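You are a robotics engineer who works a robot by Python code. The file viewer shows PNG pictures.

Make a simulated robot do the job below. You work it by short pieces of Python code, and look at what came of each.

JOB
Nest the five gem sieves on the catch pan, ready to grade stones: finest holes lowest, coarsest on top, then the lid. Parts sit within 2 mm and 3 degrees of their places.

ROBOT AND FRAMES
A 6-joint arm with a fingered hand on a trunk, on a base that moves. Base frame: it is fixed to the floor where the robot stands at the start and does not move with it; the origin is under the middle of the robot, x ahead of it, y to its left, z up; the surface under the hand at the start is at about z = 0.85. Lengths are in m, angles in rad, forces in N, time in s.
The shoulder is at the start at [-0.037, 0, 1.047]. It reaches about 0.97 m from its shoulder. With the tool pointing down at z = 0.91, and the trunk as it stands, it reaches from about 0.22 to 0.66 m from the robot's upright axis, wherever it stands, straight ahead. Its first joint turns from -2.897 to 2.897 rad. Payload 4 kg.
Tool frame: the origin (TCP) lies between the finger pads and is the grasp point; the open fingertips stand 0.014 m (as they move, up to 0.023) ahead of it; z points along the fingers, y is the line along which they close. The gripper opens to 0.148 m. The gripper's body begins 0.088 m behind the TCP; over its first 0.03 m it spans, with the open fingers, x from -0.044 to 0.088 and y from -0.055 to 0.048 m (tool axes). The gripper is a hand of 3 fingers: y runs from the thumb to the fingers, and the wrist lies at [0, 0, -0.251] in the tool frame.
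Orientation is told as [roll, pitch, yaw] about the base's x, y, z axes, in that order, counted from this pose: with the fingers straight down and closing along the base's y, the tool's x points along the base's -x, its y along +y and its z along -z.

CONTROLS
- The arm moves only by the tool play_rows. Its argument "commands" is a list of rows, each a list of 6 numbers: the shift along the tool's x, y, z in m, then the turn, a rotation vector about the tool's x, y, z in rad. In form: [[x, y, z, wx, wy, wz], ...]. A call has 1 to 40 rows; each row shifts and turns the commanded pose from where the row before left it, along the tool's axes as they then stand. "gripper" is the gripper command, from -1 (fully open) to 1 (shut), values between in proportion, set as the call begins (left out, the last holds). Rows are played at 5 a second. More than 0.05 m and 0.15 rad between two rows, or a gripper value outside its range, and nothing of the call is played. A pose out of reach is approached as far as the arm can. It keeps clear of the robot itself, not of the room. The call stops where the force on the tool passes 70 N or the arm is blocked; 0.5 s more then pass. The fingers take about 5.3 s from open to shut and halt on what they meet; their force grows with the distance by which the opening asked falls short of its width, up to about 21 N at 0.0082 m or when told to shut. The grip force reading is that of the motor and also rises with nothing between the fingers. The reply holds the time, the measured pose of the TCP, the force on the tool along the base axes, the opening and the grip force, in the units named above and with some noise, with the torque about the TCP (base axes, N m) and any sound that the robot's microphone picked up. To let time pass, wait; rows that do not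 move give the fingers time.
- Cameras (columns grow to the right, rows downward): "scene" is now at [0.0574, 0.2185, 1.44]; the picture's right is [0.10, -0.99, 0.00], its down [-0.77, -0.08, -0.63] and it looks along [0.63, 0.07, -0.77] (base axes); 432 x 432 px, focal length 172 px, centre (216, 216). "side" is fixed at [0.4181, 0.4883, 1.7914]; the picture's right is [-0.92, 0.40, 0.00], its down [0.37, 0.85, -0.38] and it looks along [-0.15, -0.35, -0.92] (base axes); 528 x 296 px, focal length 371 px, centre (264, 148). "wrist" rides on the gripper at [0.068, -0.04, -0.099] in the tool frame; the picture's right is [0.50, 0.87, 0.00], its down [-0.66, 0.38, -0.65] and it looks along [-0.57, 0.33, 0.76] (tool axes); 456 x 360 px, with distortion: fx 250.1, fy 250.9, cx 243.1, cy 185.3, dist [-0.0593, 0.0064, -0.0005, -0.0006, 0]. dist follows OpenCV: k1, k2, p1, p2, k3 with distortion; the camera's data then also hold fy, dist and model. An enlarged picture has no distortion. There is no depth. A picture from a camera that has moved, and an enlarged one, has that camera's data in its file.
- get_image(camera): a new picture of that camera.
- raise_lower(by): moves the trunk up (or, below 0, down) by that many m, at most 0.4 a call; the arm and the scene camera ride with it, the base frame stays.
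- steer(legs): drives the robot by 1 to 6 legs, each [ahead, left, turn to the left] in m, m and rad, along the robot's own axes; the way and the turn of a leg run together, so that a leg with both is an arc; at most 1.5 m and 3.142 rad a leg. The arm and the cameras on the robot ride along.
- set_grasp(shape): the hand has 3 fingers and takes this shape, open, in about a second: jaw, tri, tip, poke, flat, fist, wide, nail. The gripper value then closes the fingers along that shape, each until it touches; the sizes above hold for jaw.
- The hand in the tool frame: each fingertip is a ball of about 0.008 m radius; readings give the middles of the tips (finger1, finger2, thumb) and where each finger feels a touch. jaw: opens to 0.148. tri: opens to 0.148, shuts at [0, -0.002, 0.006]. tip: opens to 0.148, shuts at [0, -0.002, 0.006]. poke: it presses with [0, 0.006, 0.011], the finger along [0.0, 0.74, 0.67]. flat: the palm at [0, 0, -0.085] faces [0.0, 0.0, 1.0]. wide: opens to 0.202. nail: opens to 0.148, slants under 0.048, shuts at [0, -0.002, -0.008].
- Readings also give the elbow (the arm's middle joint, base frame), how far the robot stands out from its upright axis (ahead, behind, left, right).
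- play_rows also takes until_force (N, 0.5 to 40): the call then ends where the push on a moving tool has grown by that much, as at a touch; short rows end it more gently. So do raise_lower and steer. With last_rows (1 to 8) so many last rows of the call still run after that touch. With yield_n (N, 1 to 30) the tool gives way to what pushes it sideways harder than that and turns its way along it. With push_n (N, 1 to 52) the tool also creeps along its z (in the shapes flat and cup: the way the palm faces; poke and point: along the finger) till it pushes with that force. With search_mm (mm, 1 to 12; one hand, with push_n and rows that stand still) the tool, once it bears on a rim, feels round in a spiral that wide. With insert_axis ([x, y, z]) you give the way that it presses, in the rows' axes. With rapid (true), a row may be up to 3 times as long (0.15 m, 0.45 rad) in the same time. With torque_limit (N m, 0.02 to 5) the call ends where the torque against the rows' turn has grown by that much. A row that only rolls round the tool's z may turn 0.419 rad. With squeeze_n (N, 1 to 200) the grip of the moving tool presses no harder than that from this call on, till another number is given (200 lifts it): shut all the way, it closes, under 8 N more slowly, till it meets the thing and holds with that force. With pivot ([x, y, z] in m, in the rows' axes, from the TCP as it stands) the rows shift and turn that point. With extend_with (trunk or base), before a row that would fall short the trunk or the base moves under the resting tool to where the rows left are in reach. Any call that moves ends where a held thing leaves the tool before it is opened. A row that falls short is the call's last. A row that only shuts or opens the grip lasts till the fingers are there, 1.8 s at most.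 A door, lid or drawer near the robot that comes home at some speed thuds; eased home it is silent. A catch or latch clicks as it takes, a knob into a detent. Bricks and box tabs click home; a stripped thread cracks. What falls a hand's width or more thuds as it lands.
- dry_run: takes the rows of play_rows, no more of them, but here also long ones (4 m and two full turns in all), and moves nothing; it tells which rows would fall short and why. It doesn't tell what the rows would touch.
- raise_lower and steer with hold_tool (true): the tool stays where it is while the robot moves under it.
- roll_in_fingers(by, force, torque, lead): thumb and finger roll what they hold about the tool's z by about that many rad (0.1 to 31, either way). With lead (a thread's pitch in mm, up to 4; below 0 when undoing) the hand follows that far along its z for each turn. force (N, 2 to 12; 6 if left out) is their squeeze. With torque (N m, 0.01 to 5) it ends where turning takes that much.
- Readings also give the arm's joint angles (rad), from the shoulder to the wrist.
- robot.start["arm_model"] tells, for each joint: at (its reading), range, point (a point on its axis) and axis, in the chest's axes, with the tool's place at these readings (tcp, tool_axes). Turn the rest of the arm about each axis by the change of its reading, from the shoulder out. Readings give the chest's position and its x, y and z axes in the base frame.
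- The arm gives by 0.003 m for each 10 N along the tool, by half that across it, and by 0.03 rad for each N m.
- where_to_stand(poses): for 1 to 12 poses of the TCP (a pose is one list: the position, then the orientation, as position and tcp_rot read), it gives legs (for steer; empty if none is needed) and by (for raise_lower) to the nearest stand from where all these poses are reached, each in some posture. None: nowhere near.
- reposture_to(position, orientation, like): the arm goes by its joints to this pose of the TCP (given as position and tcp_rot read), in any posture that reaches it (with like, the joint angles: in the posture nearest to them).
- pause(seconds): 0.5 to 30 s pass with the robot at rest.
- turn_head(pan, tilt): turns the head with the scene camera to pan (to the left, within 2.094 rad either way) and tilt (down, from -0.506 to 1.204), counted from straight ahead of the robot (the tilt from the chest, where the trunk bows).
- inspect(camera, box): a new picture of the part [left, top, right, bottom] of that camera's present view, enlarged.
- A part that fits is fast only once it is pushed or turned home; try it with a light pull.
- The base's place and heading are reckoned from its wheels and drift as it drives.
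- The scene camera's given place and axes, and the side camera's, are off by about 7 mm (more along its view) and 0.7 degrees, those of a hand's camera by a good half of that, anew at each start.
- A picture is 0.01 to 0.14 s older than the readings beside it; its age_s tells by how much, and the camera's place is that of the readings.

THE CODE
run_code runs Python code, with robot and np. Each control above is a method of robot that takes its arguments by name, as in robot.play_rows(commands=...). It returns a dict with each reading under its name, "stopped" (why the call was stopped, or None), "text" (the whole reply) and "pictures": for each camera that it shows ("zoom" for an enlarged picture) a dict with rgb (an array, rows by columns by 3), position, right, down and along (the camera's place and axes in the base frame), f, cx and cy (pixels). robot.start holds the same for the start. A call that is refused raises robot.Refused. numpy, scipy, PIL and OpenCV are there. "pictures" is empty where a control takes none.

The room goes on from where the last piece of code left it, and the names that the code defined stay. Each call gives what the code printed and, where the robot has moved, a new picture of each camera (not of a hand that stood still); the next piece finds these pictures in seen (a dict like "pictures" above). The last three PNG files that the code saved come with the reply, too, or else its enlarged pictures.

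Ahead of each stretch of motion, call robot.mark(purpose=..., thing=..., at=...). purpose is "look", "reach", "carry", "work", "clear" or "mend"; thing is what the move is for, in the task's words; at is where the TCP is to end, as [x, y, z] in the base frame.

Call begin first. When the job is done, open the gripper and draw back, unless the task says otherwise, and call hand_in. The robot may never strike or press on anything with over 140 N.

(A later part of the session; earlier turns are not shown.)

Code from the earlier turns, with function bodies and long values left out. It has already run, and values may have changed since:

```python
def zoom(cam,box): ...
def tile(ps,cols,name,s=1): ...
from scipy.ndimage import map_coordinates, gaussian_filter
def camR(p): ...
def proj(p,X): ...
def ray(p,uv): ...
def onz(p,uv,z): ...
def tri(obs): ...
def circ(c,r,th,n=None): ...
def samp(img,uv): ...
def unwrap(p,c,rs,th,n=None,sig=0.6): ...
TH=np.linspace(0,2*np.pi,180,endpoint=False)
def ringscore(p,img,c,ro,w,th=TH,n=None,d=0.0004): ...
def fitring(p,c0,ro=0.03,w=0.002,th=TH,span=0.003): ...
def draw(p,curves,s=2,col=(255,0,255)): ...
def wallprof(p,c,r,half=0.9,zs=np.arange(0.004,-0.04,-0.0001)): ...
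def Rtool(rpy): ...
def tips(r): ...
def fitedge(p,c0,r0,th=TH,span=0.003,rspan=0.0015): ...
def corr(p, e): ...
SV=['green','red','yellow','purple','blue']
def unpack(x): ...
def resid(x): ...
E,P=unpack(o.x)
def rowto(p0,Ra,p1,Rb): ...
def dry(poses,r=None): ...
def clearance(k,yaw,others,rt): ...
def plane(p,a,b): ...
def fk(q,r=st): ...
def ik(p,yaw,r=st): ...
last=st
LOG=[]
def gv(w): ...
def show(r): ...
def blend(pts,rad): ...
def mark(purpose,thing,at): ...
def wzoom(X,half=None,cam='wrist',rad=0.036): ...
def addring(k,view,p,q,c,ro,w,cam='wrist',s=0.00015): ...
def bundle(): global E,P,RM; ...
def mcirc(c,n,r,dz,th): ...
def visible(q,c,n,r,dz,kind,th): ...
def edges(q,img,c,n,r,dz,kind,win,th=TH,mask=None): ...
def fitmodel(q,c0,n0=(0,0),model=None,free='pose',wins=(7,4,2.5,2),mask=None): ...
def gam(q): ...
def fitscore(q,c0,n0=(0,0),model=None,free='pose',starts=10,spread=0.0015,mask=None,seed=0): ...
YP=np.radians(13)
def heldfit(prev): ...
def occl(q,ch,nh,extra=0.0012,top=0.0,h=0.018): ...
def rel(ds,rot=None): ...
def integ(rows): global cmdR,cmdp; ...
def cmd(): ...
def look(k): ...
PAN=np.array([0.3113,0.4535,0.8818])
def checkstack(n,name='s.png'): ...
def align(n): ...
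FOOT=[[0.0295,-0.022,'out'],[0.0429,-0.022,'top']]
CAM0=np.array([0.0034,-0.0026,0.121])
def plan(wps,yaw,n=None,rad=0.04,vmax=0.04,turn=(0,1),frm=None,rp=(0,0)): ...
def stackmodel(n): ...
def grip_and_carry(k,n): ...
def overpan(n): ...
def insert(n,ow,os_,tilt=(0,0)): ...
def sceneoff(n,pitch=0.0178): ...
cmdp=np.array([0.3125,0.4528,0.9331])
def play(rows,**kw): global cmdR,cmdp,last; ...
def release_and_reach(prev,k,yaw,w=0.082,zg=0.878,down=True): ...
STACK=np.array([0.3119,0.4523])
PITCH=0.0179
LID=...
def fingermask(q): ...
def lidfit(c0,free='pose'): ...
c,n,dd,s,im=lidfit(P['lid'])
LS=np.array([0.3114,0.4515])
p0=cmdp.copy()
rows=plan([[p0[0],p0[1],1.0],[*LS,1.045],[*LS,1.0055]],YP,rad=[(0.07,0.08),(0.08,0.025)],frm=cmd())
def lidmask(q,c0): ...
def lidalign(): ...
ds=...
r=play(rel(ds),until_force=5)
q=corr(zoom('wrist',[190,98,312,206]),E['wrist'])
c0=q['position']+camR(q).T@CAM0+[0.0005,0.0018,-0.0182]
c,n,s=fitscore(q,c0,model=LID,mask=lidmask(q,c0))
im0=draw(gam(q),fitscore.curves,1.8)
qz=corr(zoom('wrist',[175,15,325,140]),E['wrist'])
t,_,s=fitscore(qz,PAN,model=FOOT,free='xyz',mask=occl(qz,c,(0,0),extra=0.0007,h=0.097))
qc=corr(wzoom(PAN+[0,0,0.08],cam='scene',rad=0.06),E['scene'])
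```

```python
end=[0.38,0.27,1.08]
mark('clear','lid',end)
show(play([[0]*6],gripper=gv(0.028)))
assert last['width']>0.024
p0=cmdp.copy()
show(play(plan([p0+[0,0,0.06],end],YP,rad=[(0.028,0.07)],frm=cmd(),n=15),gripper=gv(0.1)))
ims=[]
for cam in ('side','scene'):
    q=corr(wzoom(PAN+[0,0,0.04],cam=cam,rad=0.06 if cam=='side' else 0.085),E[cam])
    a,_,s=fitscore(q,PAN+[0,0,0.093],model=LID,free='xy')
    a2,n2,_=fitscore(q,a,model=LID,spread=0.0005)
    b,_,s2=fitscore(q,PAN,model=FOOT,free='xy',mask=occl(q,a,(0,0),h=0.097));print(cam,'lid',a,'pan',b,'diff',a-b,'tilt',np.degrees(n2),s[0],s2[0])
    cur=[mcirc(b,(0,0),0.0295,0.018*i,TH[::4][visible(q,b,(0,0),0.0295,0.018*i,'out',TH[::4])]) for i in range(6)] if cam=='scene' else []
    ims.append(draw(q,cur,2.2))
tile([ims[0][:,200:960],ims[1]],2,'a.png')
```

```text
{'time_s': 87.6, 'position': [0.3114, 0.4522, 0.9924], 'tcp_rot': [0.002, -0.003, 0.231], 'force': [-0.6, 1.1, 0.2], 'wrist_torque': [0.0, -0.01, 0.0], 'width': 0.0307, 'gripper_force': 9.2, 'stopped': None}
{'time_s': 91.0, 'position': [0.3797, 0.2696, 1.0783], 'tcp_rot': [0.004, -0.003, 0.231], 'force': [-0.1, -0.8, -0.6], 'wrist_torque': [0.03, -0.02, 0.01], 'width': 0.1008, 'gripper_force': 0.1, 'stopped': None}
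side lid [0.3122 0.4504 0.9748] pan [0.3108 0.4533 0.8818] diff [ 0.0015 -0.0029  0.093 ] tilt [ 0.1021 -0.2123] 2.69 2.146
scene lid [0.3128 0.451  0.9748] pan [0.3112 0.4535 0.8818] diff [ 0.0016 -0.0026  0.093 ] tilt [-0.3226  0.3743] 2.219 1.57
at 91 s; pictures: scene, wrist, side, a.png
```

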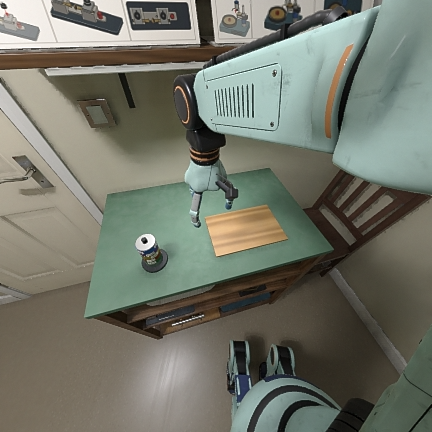

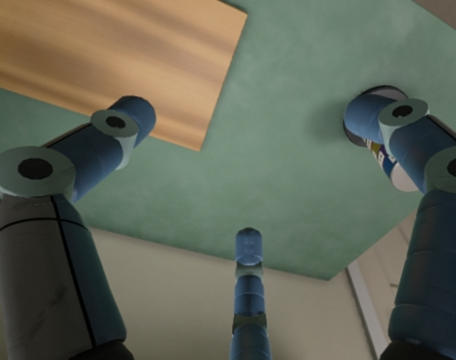

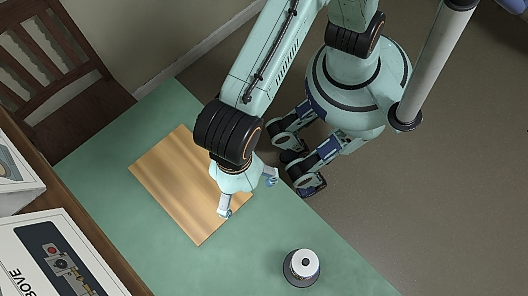

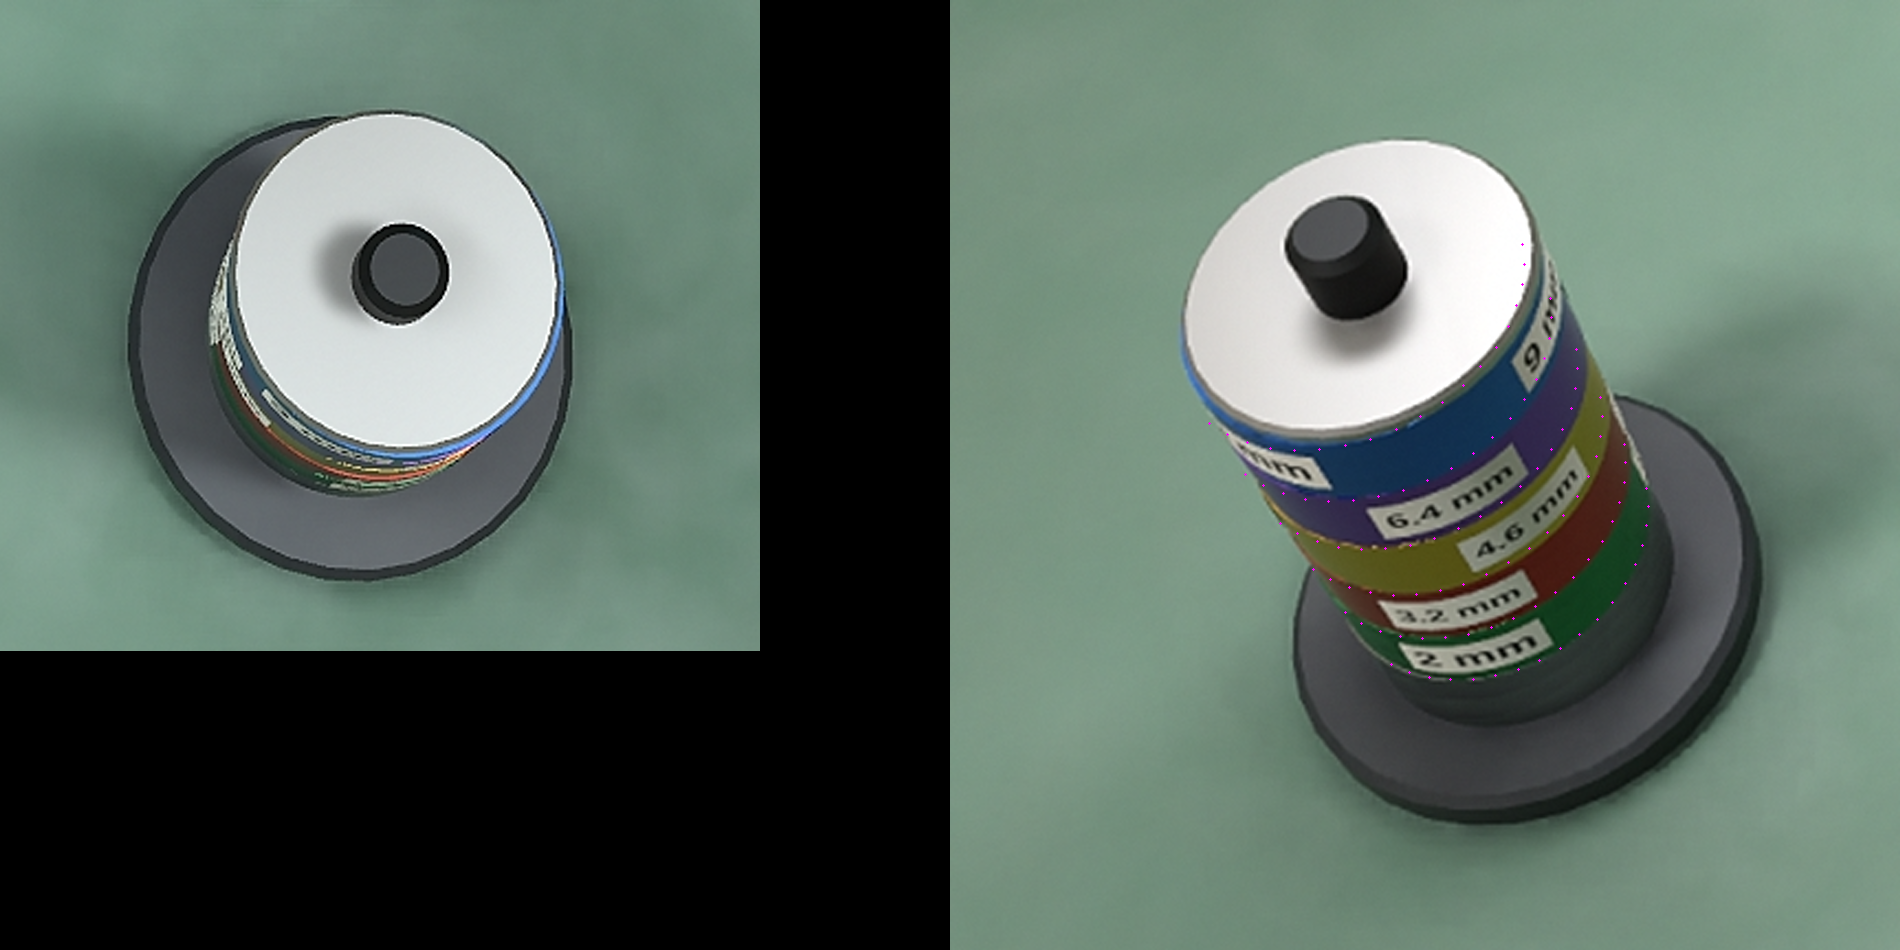

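```python
print(LOG[-2]['fingertips'],LOG[-2].get('touch'))
def layers():
    q=corr(wzoom(PAN+[0,0,0.042],cam='scene',rad=0.072),E['scene'])
    a,_,s=fitscore(q,PAN+[0,0,0.093],model=LID,free='xy')
    b,_,s2=fitscore(q,PAN,model=FOOT,free='xy',mask=occl(q,a,(0,0),h=0.097))
    img=gaussian_filter(gam(q)['rgb'].astype(float),(.6,.6,0))
    ang=np.arctan2(*(q['position']-b)[1::-1]);D=np.linalg.norm((q['position']-b)[:2]);da=np.arccos(0.0295/D)
    print('lid',(a-b)*1e3,' sideways direction (deg)',np.degrees(ang+np.pi/2))
    for i,k in enumerate(['pan']+SV):
        out=[]
        for sg in (1,-1):
            rs=np.arange(0.0255,0.034,0.00005);zs=np.linspace(0.018*i-0.015,0.018*i-0.003,25)
            prof=np.mean([samp(img,proj(q,b+np.c_[rs*np.cos(ang+sg*da),rs*np.sin(ang+sg*da),np.full(len(rs),z)])) for z in zs],0)
            g=np.linalg.norm(prof[6:]-prof[:-6],axis=1);out.append(rs[3:-3][g.argmax()]*1e3-29.5)
        print(k,'right edge %+.1f  left edge %+.1f'%(out[0],-out[1]))
    qs=corr(wzoom(PAN+[0,0,0.04],cam='side',rad=0.055),E['side'])
    a,_,s=fitscore(qs,PAN+[0,0,0.093],model=LID,free='xy');b,_,s2=fitscore(qs,PAN,model=FOOT,free='xy',mask=occl(qs,a,(0,0),h=0.097));print('side lid',(a-b)*1e3,'pan',b)
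    tile([draw(gam(qs),[],2.6)[:,280:1100],draw(gam(q),[],2)],2,'a.png')
layers()
```

```text
[[0.0181, 0.0102, 0.0044], [-0.0189, 0.011, 0.0049], [0.0, -0.0227, 0.0053]] None
lid [ 1.604  -2.5763 93.    ]  sideways direction (deg) -45.79546173790486
pan right edge -0.8  left edge +1.6
green right edge +0.1  left edge +0.6
red right edge +0.5  left edge +0.9
yellow right edge +1.3  left edge +0.7
purple right edge -0.5  left edge +1.5
blue right edge +1.0  left edge +2.3
side lid [ 1.4786 -2.8429 93.    ] pan [0.3107 0.4533 0.8818]
at 91 s; pictures: a.png
```

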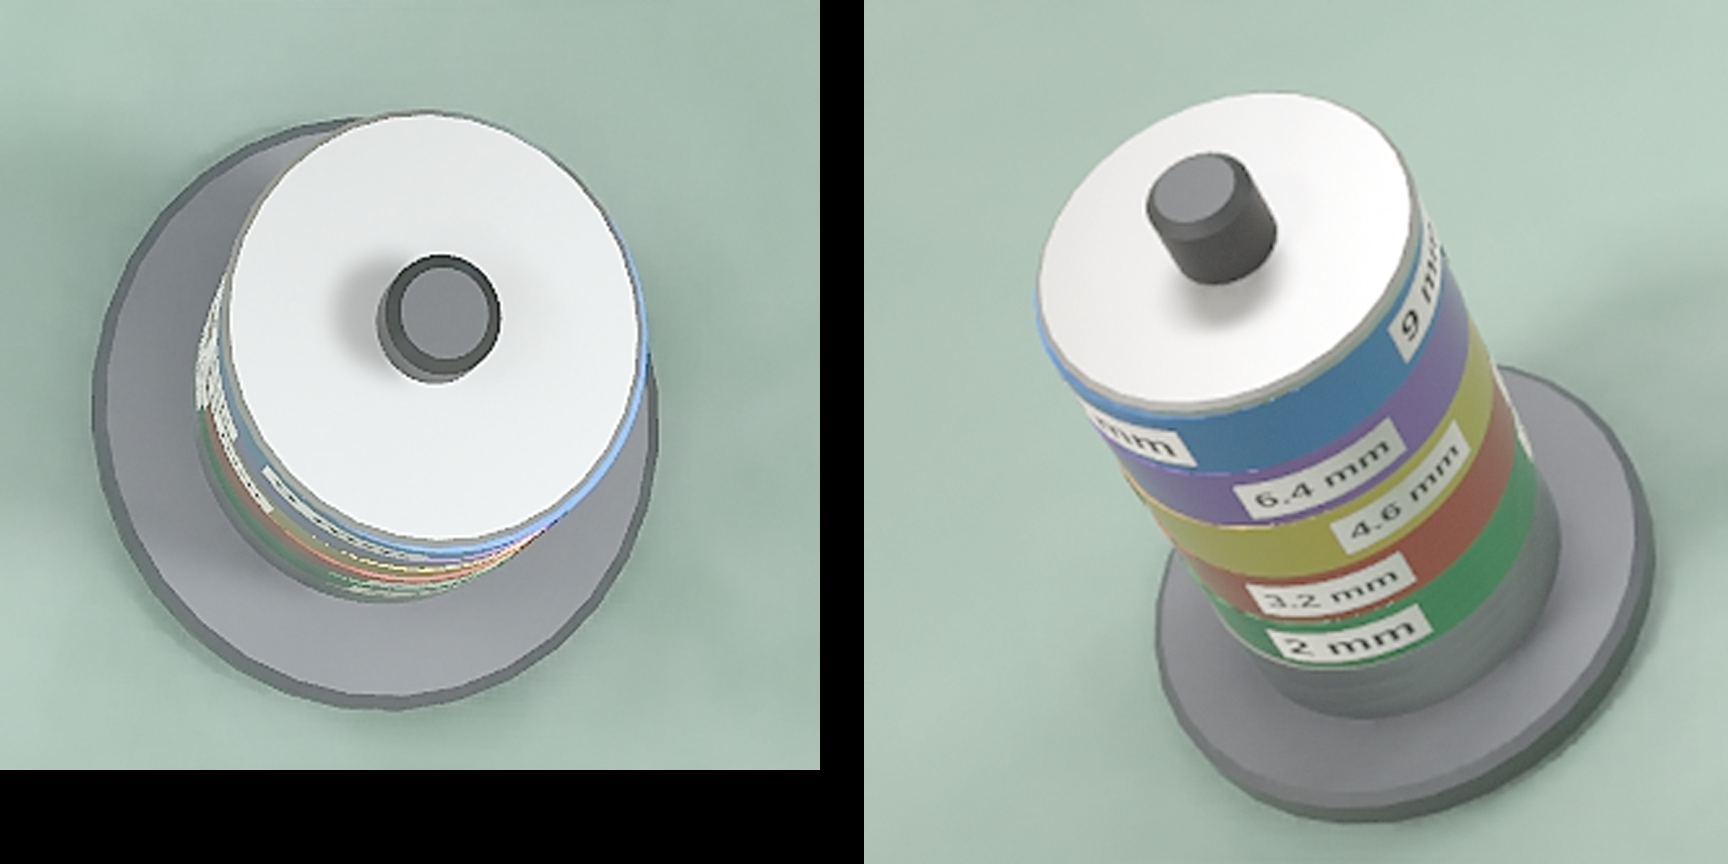

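```python
tgt=np.array([0.3117,0.4526,0.9745])
mark('mend','top sieve and lid',tgt)
rows=plan([[*tgt[:2],1.055],tgt],YP,rad=[(0.07,0.03)],frm=cmd(),n=17)
r=play(rows,gripper=gv(0.088));show(r);print(r.get('touch'))
q=corr(wzoom(PAN+[0.0015,-0.0027,0.093],rad=0.042),E['wrist']);c,n,s=fitscore(q,PAN+[0.002,-0.002,0.093],model=LID,spread=0.002)
print('lid',c,np.degrees(n),s[0],'from grip centre',camR(q).T@(camR(q)@(c-q['position'])-CAM0));im=draw(gam(q),fitscore.curves,1.8)
qz=corr(zoom('wrist',[175,15,325,140]),E['wrist'])
t,_,s=fitscore(qz,PAN,model=FOOT,free='xyz',mask=occl(qz,c,(0,0),extra=0.0007,h=0.097));print('over pan',c-t,s[0],'pan from grip centre',camR(q).T@(camR(q)@(t-q['position'])-CAM0))
tile([im,draw(gam(qz),fitscore.curves,1.8)],2,'a.png')
```

```text
{'time_s': 94.7, 'position': [0.3124, 0.4511, 0.9732], 'tcp_rot': [0.002, -0.003, 0.231], 'force': [0.7, 0.9, -0.2], 'wrist_torque': [0.0, -0.03, 0.01], 'width': 0.0879, 'gripper_force': 0.1, 'stopped': None}
None
lid [0.3144 0.4509 0.9753] [-0.3283  0.2593] 1.837 from grip centre [ 0.0014 -0.0004 -0.0002]
over pan [ 0.0015 -0.0023  0.0928] 1.726 pan from grip centre [-0.0001  0.0019 -0.093 ]
at 95 s; pictures: scene, wrist, side, a.png
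```

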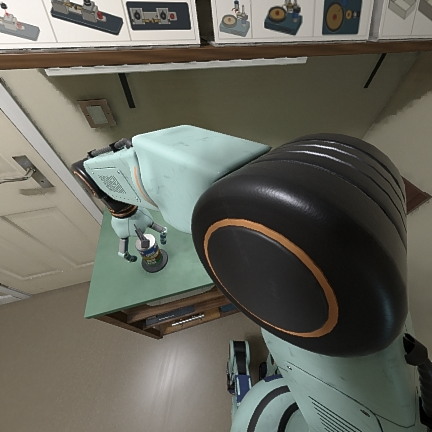

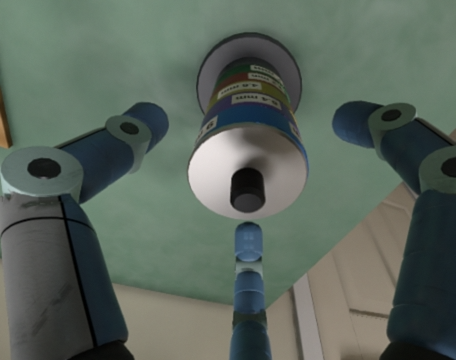

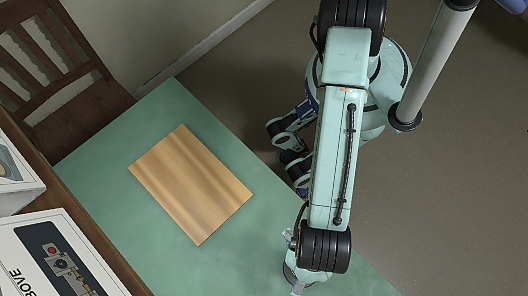

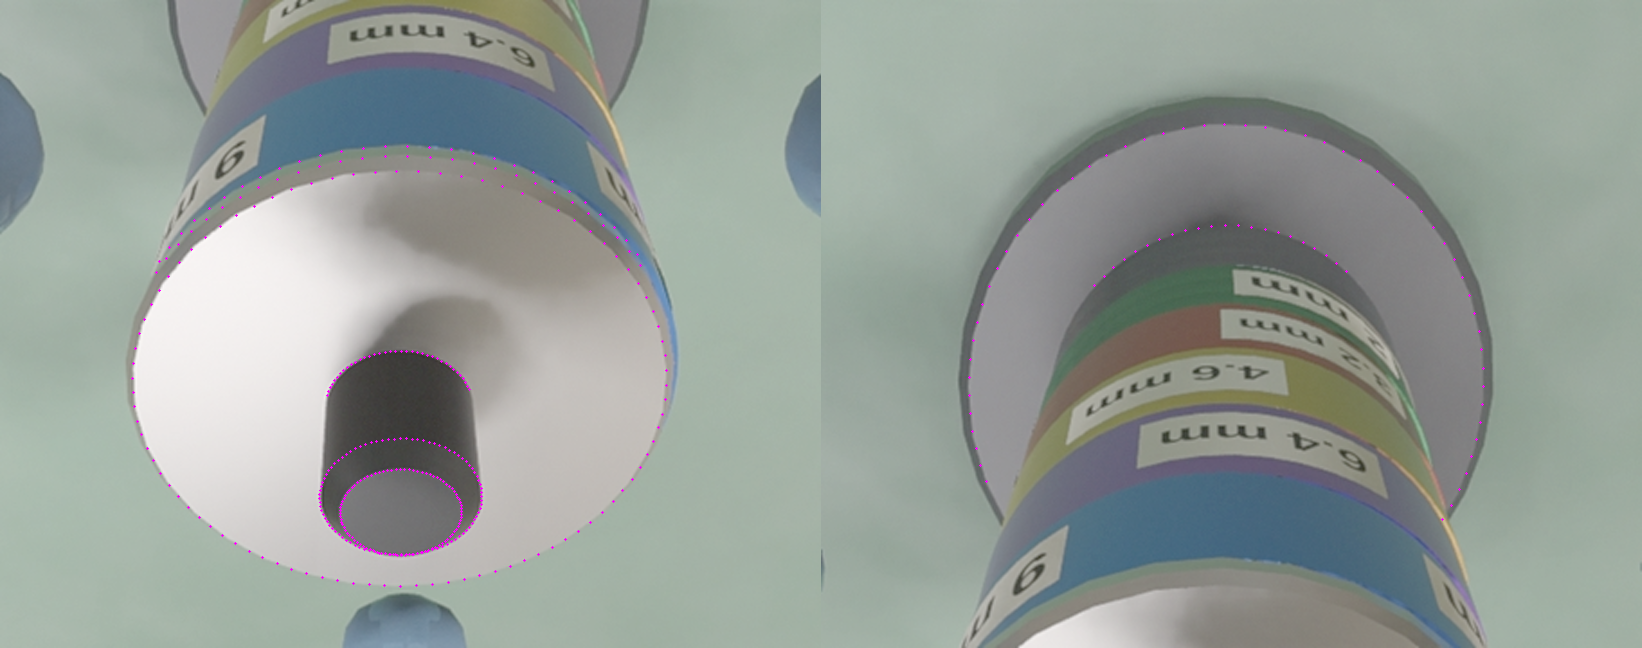

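```python
r=play(rel([[-0.0001,0.001,0]]+[[0,0,0]]*8),gripper=1,squeeze_n=8);show(r);print(r.get('touch'),r.get('mean force'))
def lidnow():
    q=corr(wzoom(PAN+[0,0,0.093],rad=0.042),E['wrist']);c0=q['position']+camR(q).T@CAM0
    c,n,s=fitscore(q,c0,model=LID,spread=0.002);print('lid',c,np.degrees(n),s[0]);im=draw(gam(q),fitscore.curves,1.8)
    qz=corr(zoom('wrist',[175,15,325,140]),E['wrist'])
    t,_,s=fitscore(qz,PAN,model=FOOT,free='xyz',mask=occl(qz,c,(0,0),extra=0.0007,h=0.097));print('over pan',c-t,s[0])
    tile([im,draw(gam(qz),fitscore.curves,1.8)],2,'a.png')
    qc=corr(wzoom(PAN+[0,0,0.042],cam='scene',rad=0.072),E['scene'])
    a,_,s=fitscore(qc,PAN+[0,0,0.093],model=LID[:3],free='xy');cv=fitscore.curves
    b,_,s2=fitscore(qc,PAN,model=FOOT,free='xy',mask=occl(qc,a,(0,0),h=0.097));print('scene',a-b,b,s[0],s2[0]);tile([draw(gam(qc),cv+fitscore.curves,1.8)],1,'b.png')
lidnow()
```

```text
{'time_s': 96.6, 'position': [0.3095, 0.453, 0.9735], 'tcp_rot': [0.002, -0.003, 0.231], 'force': [0.0, -1.4, -0.1], 'wrist_torque': [0.02, 0.01, -0.04], 'width': 0.0531, 'gripper_force': 8.0, 'stopped': None}
[[0.0252, 0.0151, 0.0061], [-0.0275, 0.015, 0.0069], [0.0002, -0.0293, 0.006]] [0.08, -0.19, 0.04]
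lid [0.3137 0.4536 0.9748] [-0.259   0.2749] 1.825
over pan [ 0.0008 -0.0004  0.0928] 1.855
scene [ 0.0009 -0.0007  0.093 ] [0.3113 0.4534 0.8818] 1.494 1.461
at 97 s; pictures: scene, wrist, side, a.png, b.png
```

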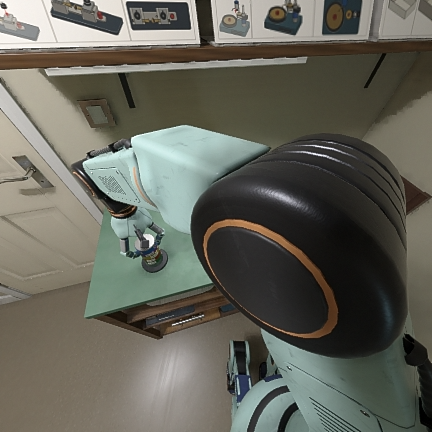

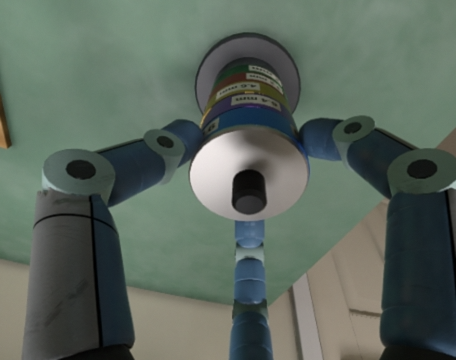

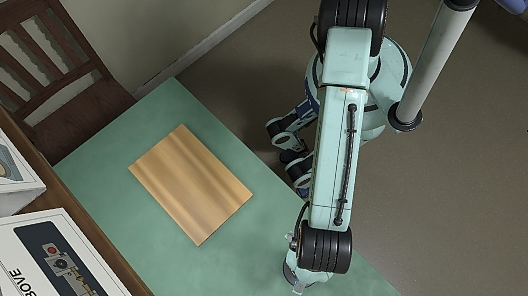

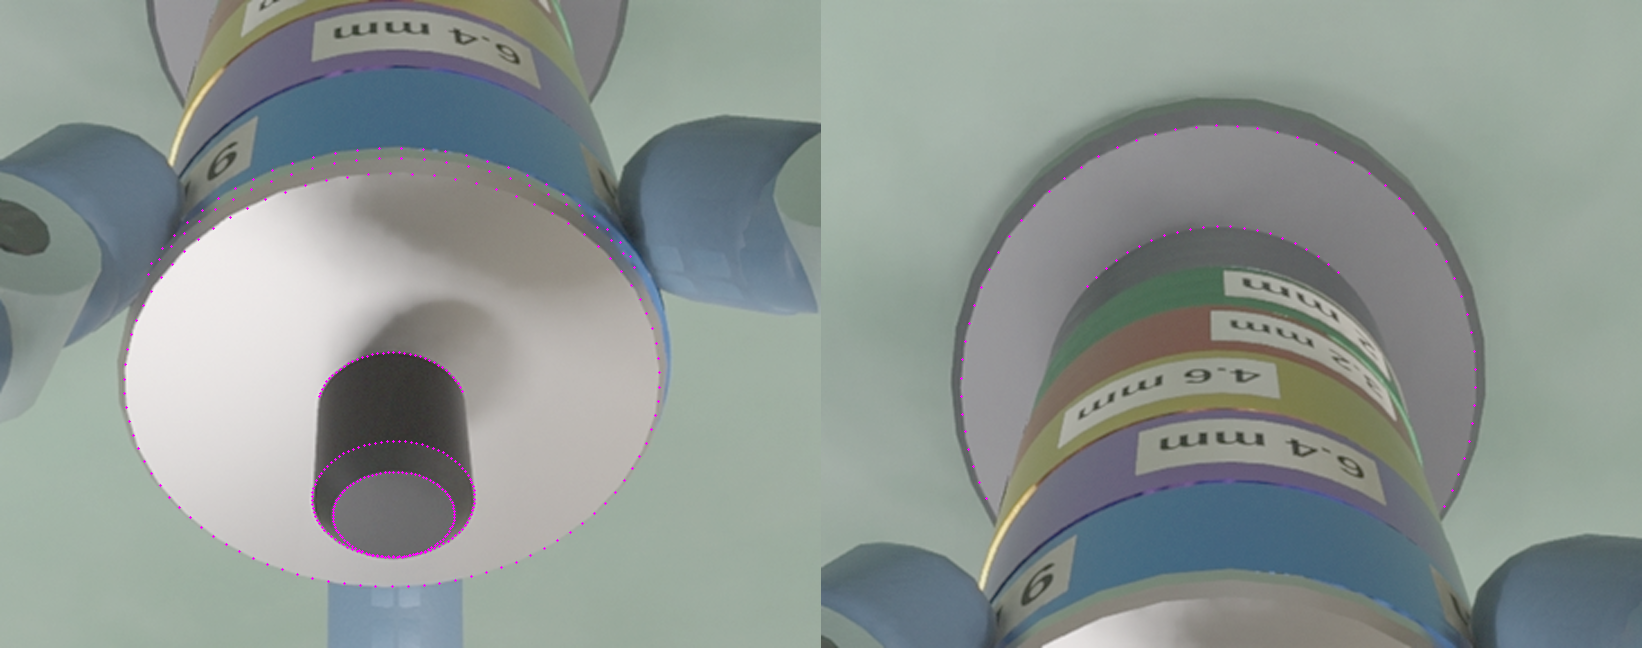

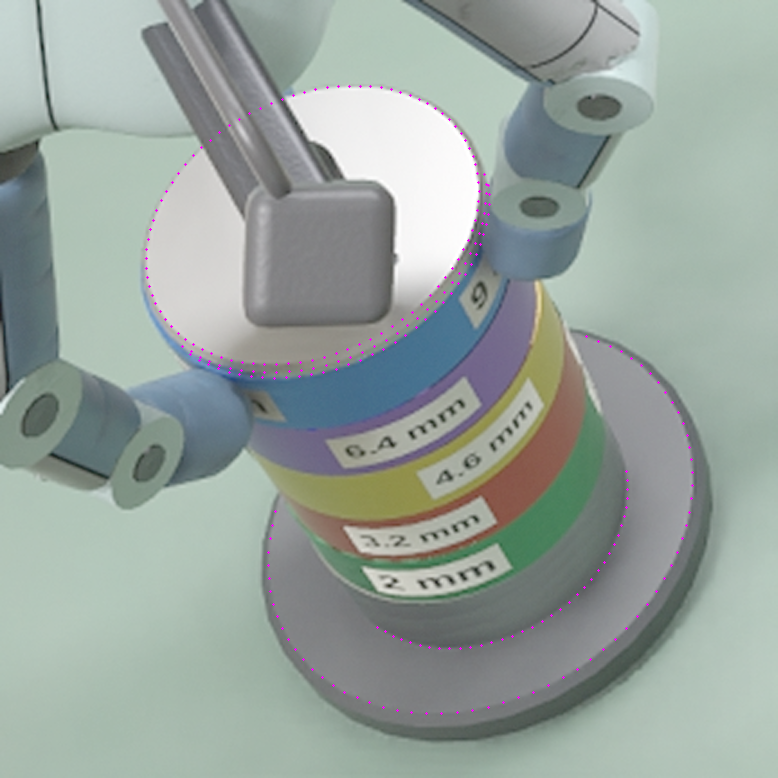

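```python
end=[0.38,0.28,1.07]
mark('clear','top sieve and lid',end)
show(play([[0]*6],gripper=gv(0.088)))
assert last['width']>0.08
p0=cmdp.copy()
show(play(plan([p0+[0,0,0.082],end],YP,rad=[(0.03,0.07)],frm=cmd(),n=17)))
layers()
for cam in ('side','scene'):
    q=corr(wzoom(PAN+[0,0,0.093],cam=cam,rad=0.055),E[cam]);a,n2,s=fitscore(q,PAN+[0,0,0.093],model=LID,spread=0.001);print(cam,a,np.degrees(n2),s[0])
qs=corr(zoom('side',[110,110,270,255]),E['side']);tile([draw(qs,[np.array([P['b%d'%i] for i in range(4)])],2)],1,'b.png')
```

```text
{'time_s': 97.8, 'position': [0.3094, 0.4531, 0.9736], 'tcp_rot': [0.002, -0.003, 0.231], 'force': [-0.4, -0.3, 0.5], 'wrist_torque': [0.04, -0.02, 0.02], 'width': 0.088, 'gripper_force': 0.1, 'stopped': None}
{'time_s': 101.5, 'position': [0.3802, 0.28, 1.0703], 'tcp_rot': [0.004, -0.003, 0.231], 'force': [0.2, 0.4, 0.5], 'wrist_torque': [-0.01, 0.01, 0.03], 'width': 0.0879, 'gripper_force': 0.0, 'stopped': None}
lid [ 0.8677 -0.567  93.    ]  sideways direction (deg) -45.793965311060035
pan right edge -0.8  left edge +1.6
green right edge +0.1  left edge +0.5
red right edge +0.3  left edge +0.8
yellow right edge -1.0  left edge +0.4
purple right edge -3.8  left edge +3.2
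blue right edge -1.3  left edge +0.5
side lid [ 0.7494 -0.8687 93.    ] pan [0.3107 0.4533 0.8818]
side [0.3113 0.4524 0.9729] [ 0.1725 -0.217 ] 2.708
scene [0.3115 0.4522 0.9758] [-0.3394  0.2806] 2.121
at 102 s; pictures: scene, wrist, side, a.png, b.png
```

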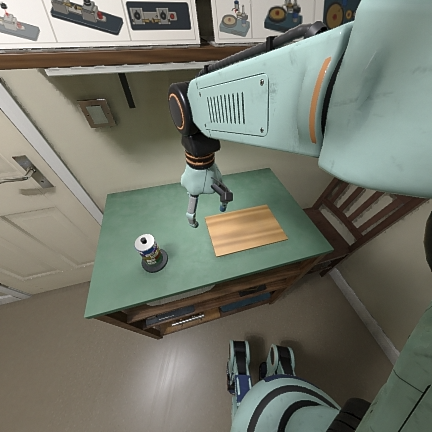

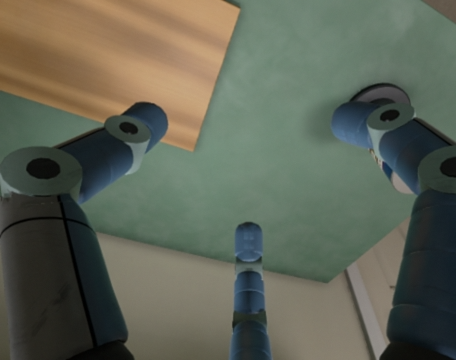

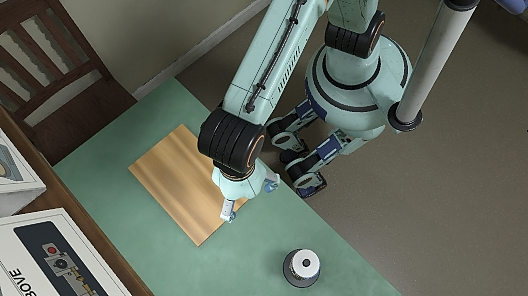

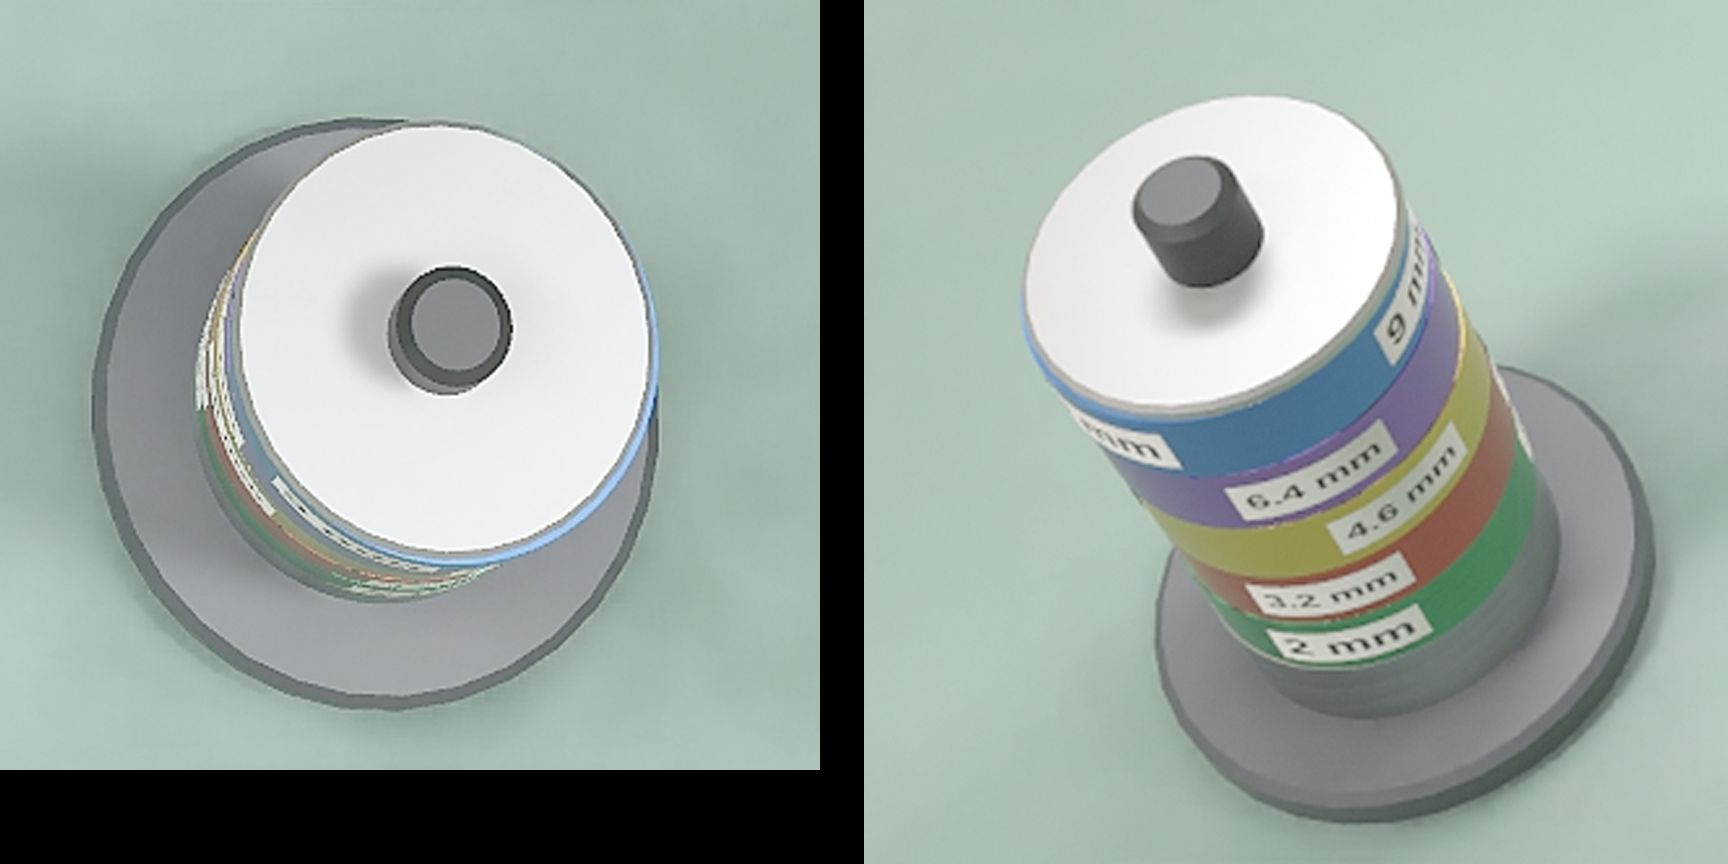

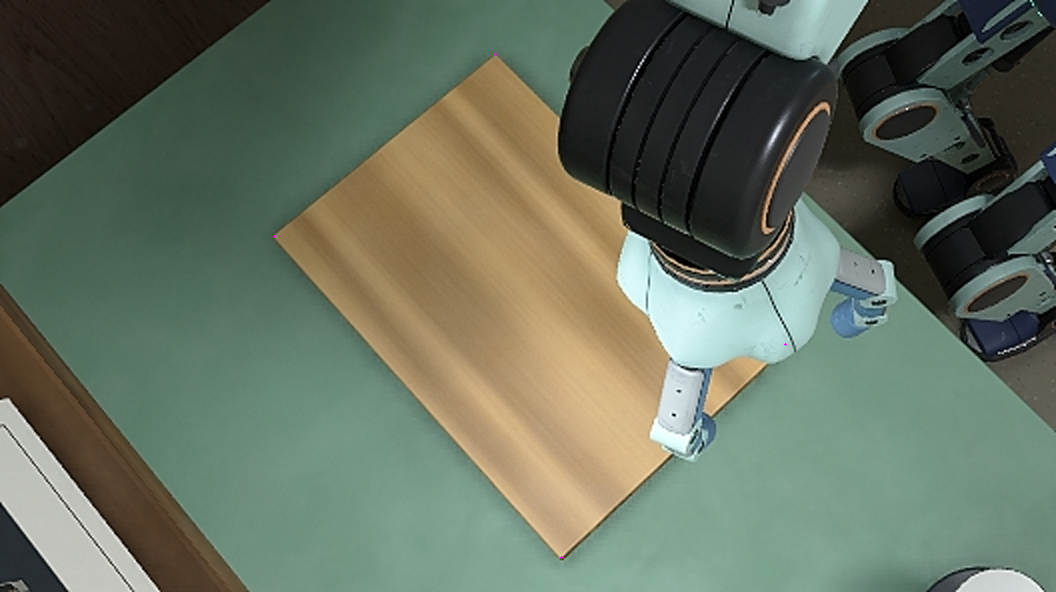

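```python
q=corr(wzoom(PAN+[0,0,0.036],cam='scene',rad=0.062),E['scene']);cv=[]
b,_,s2=fitscore(q,PAN,model=FOOT,free='xy',mask=occl(q,PAN+[0,0,0.093],(0,0),h=0.097))
for i,k in enumerate(SV):
    a,_,s=fitscore(q,b+[0,0,0.018*i],model=[[0.0295,0,'out']],free='xy',spread=0.0008);cv+=fitscore.curves;print(k,((a-b)*1e3).round(1),s[0])
tile([draw(gam(q),cv,2.4)],1,'a.png')
```

```text
green [ 1.3 -0.3  0. ] 1.41
red [ 0.6 -1.  18. ] 1.672
yellow [ 0.2 -0.9 36. ] 1.645
purple [ 0.2 -0.4 54. ] 1.818
blue [ 0.8  0.7 72. ] 1.287
at 102 s; pictures: a.png
```

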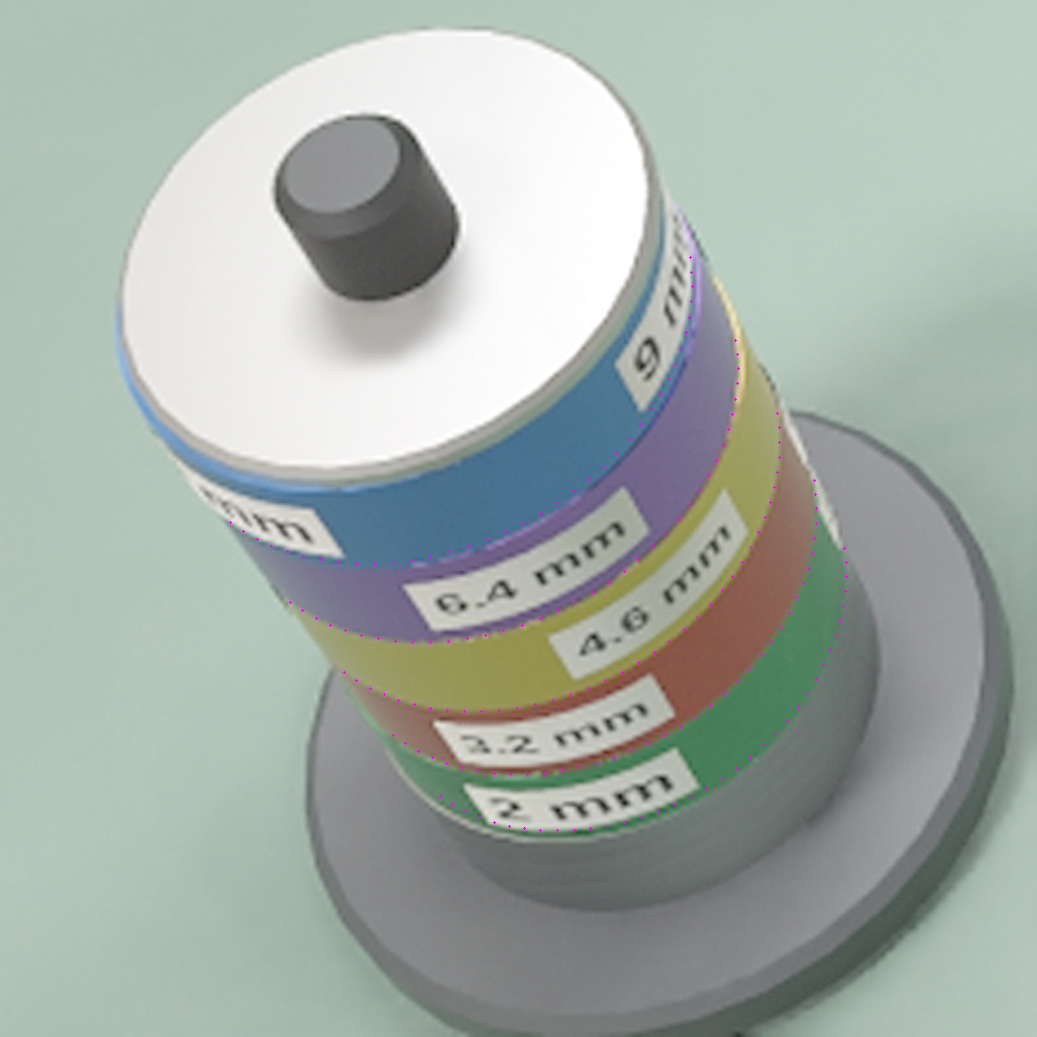

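Request:
hand_in()

```text
Handed in.
```

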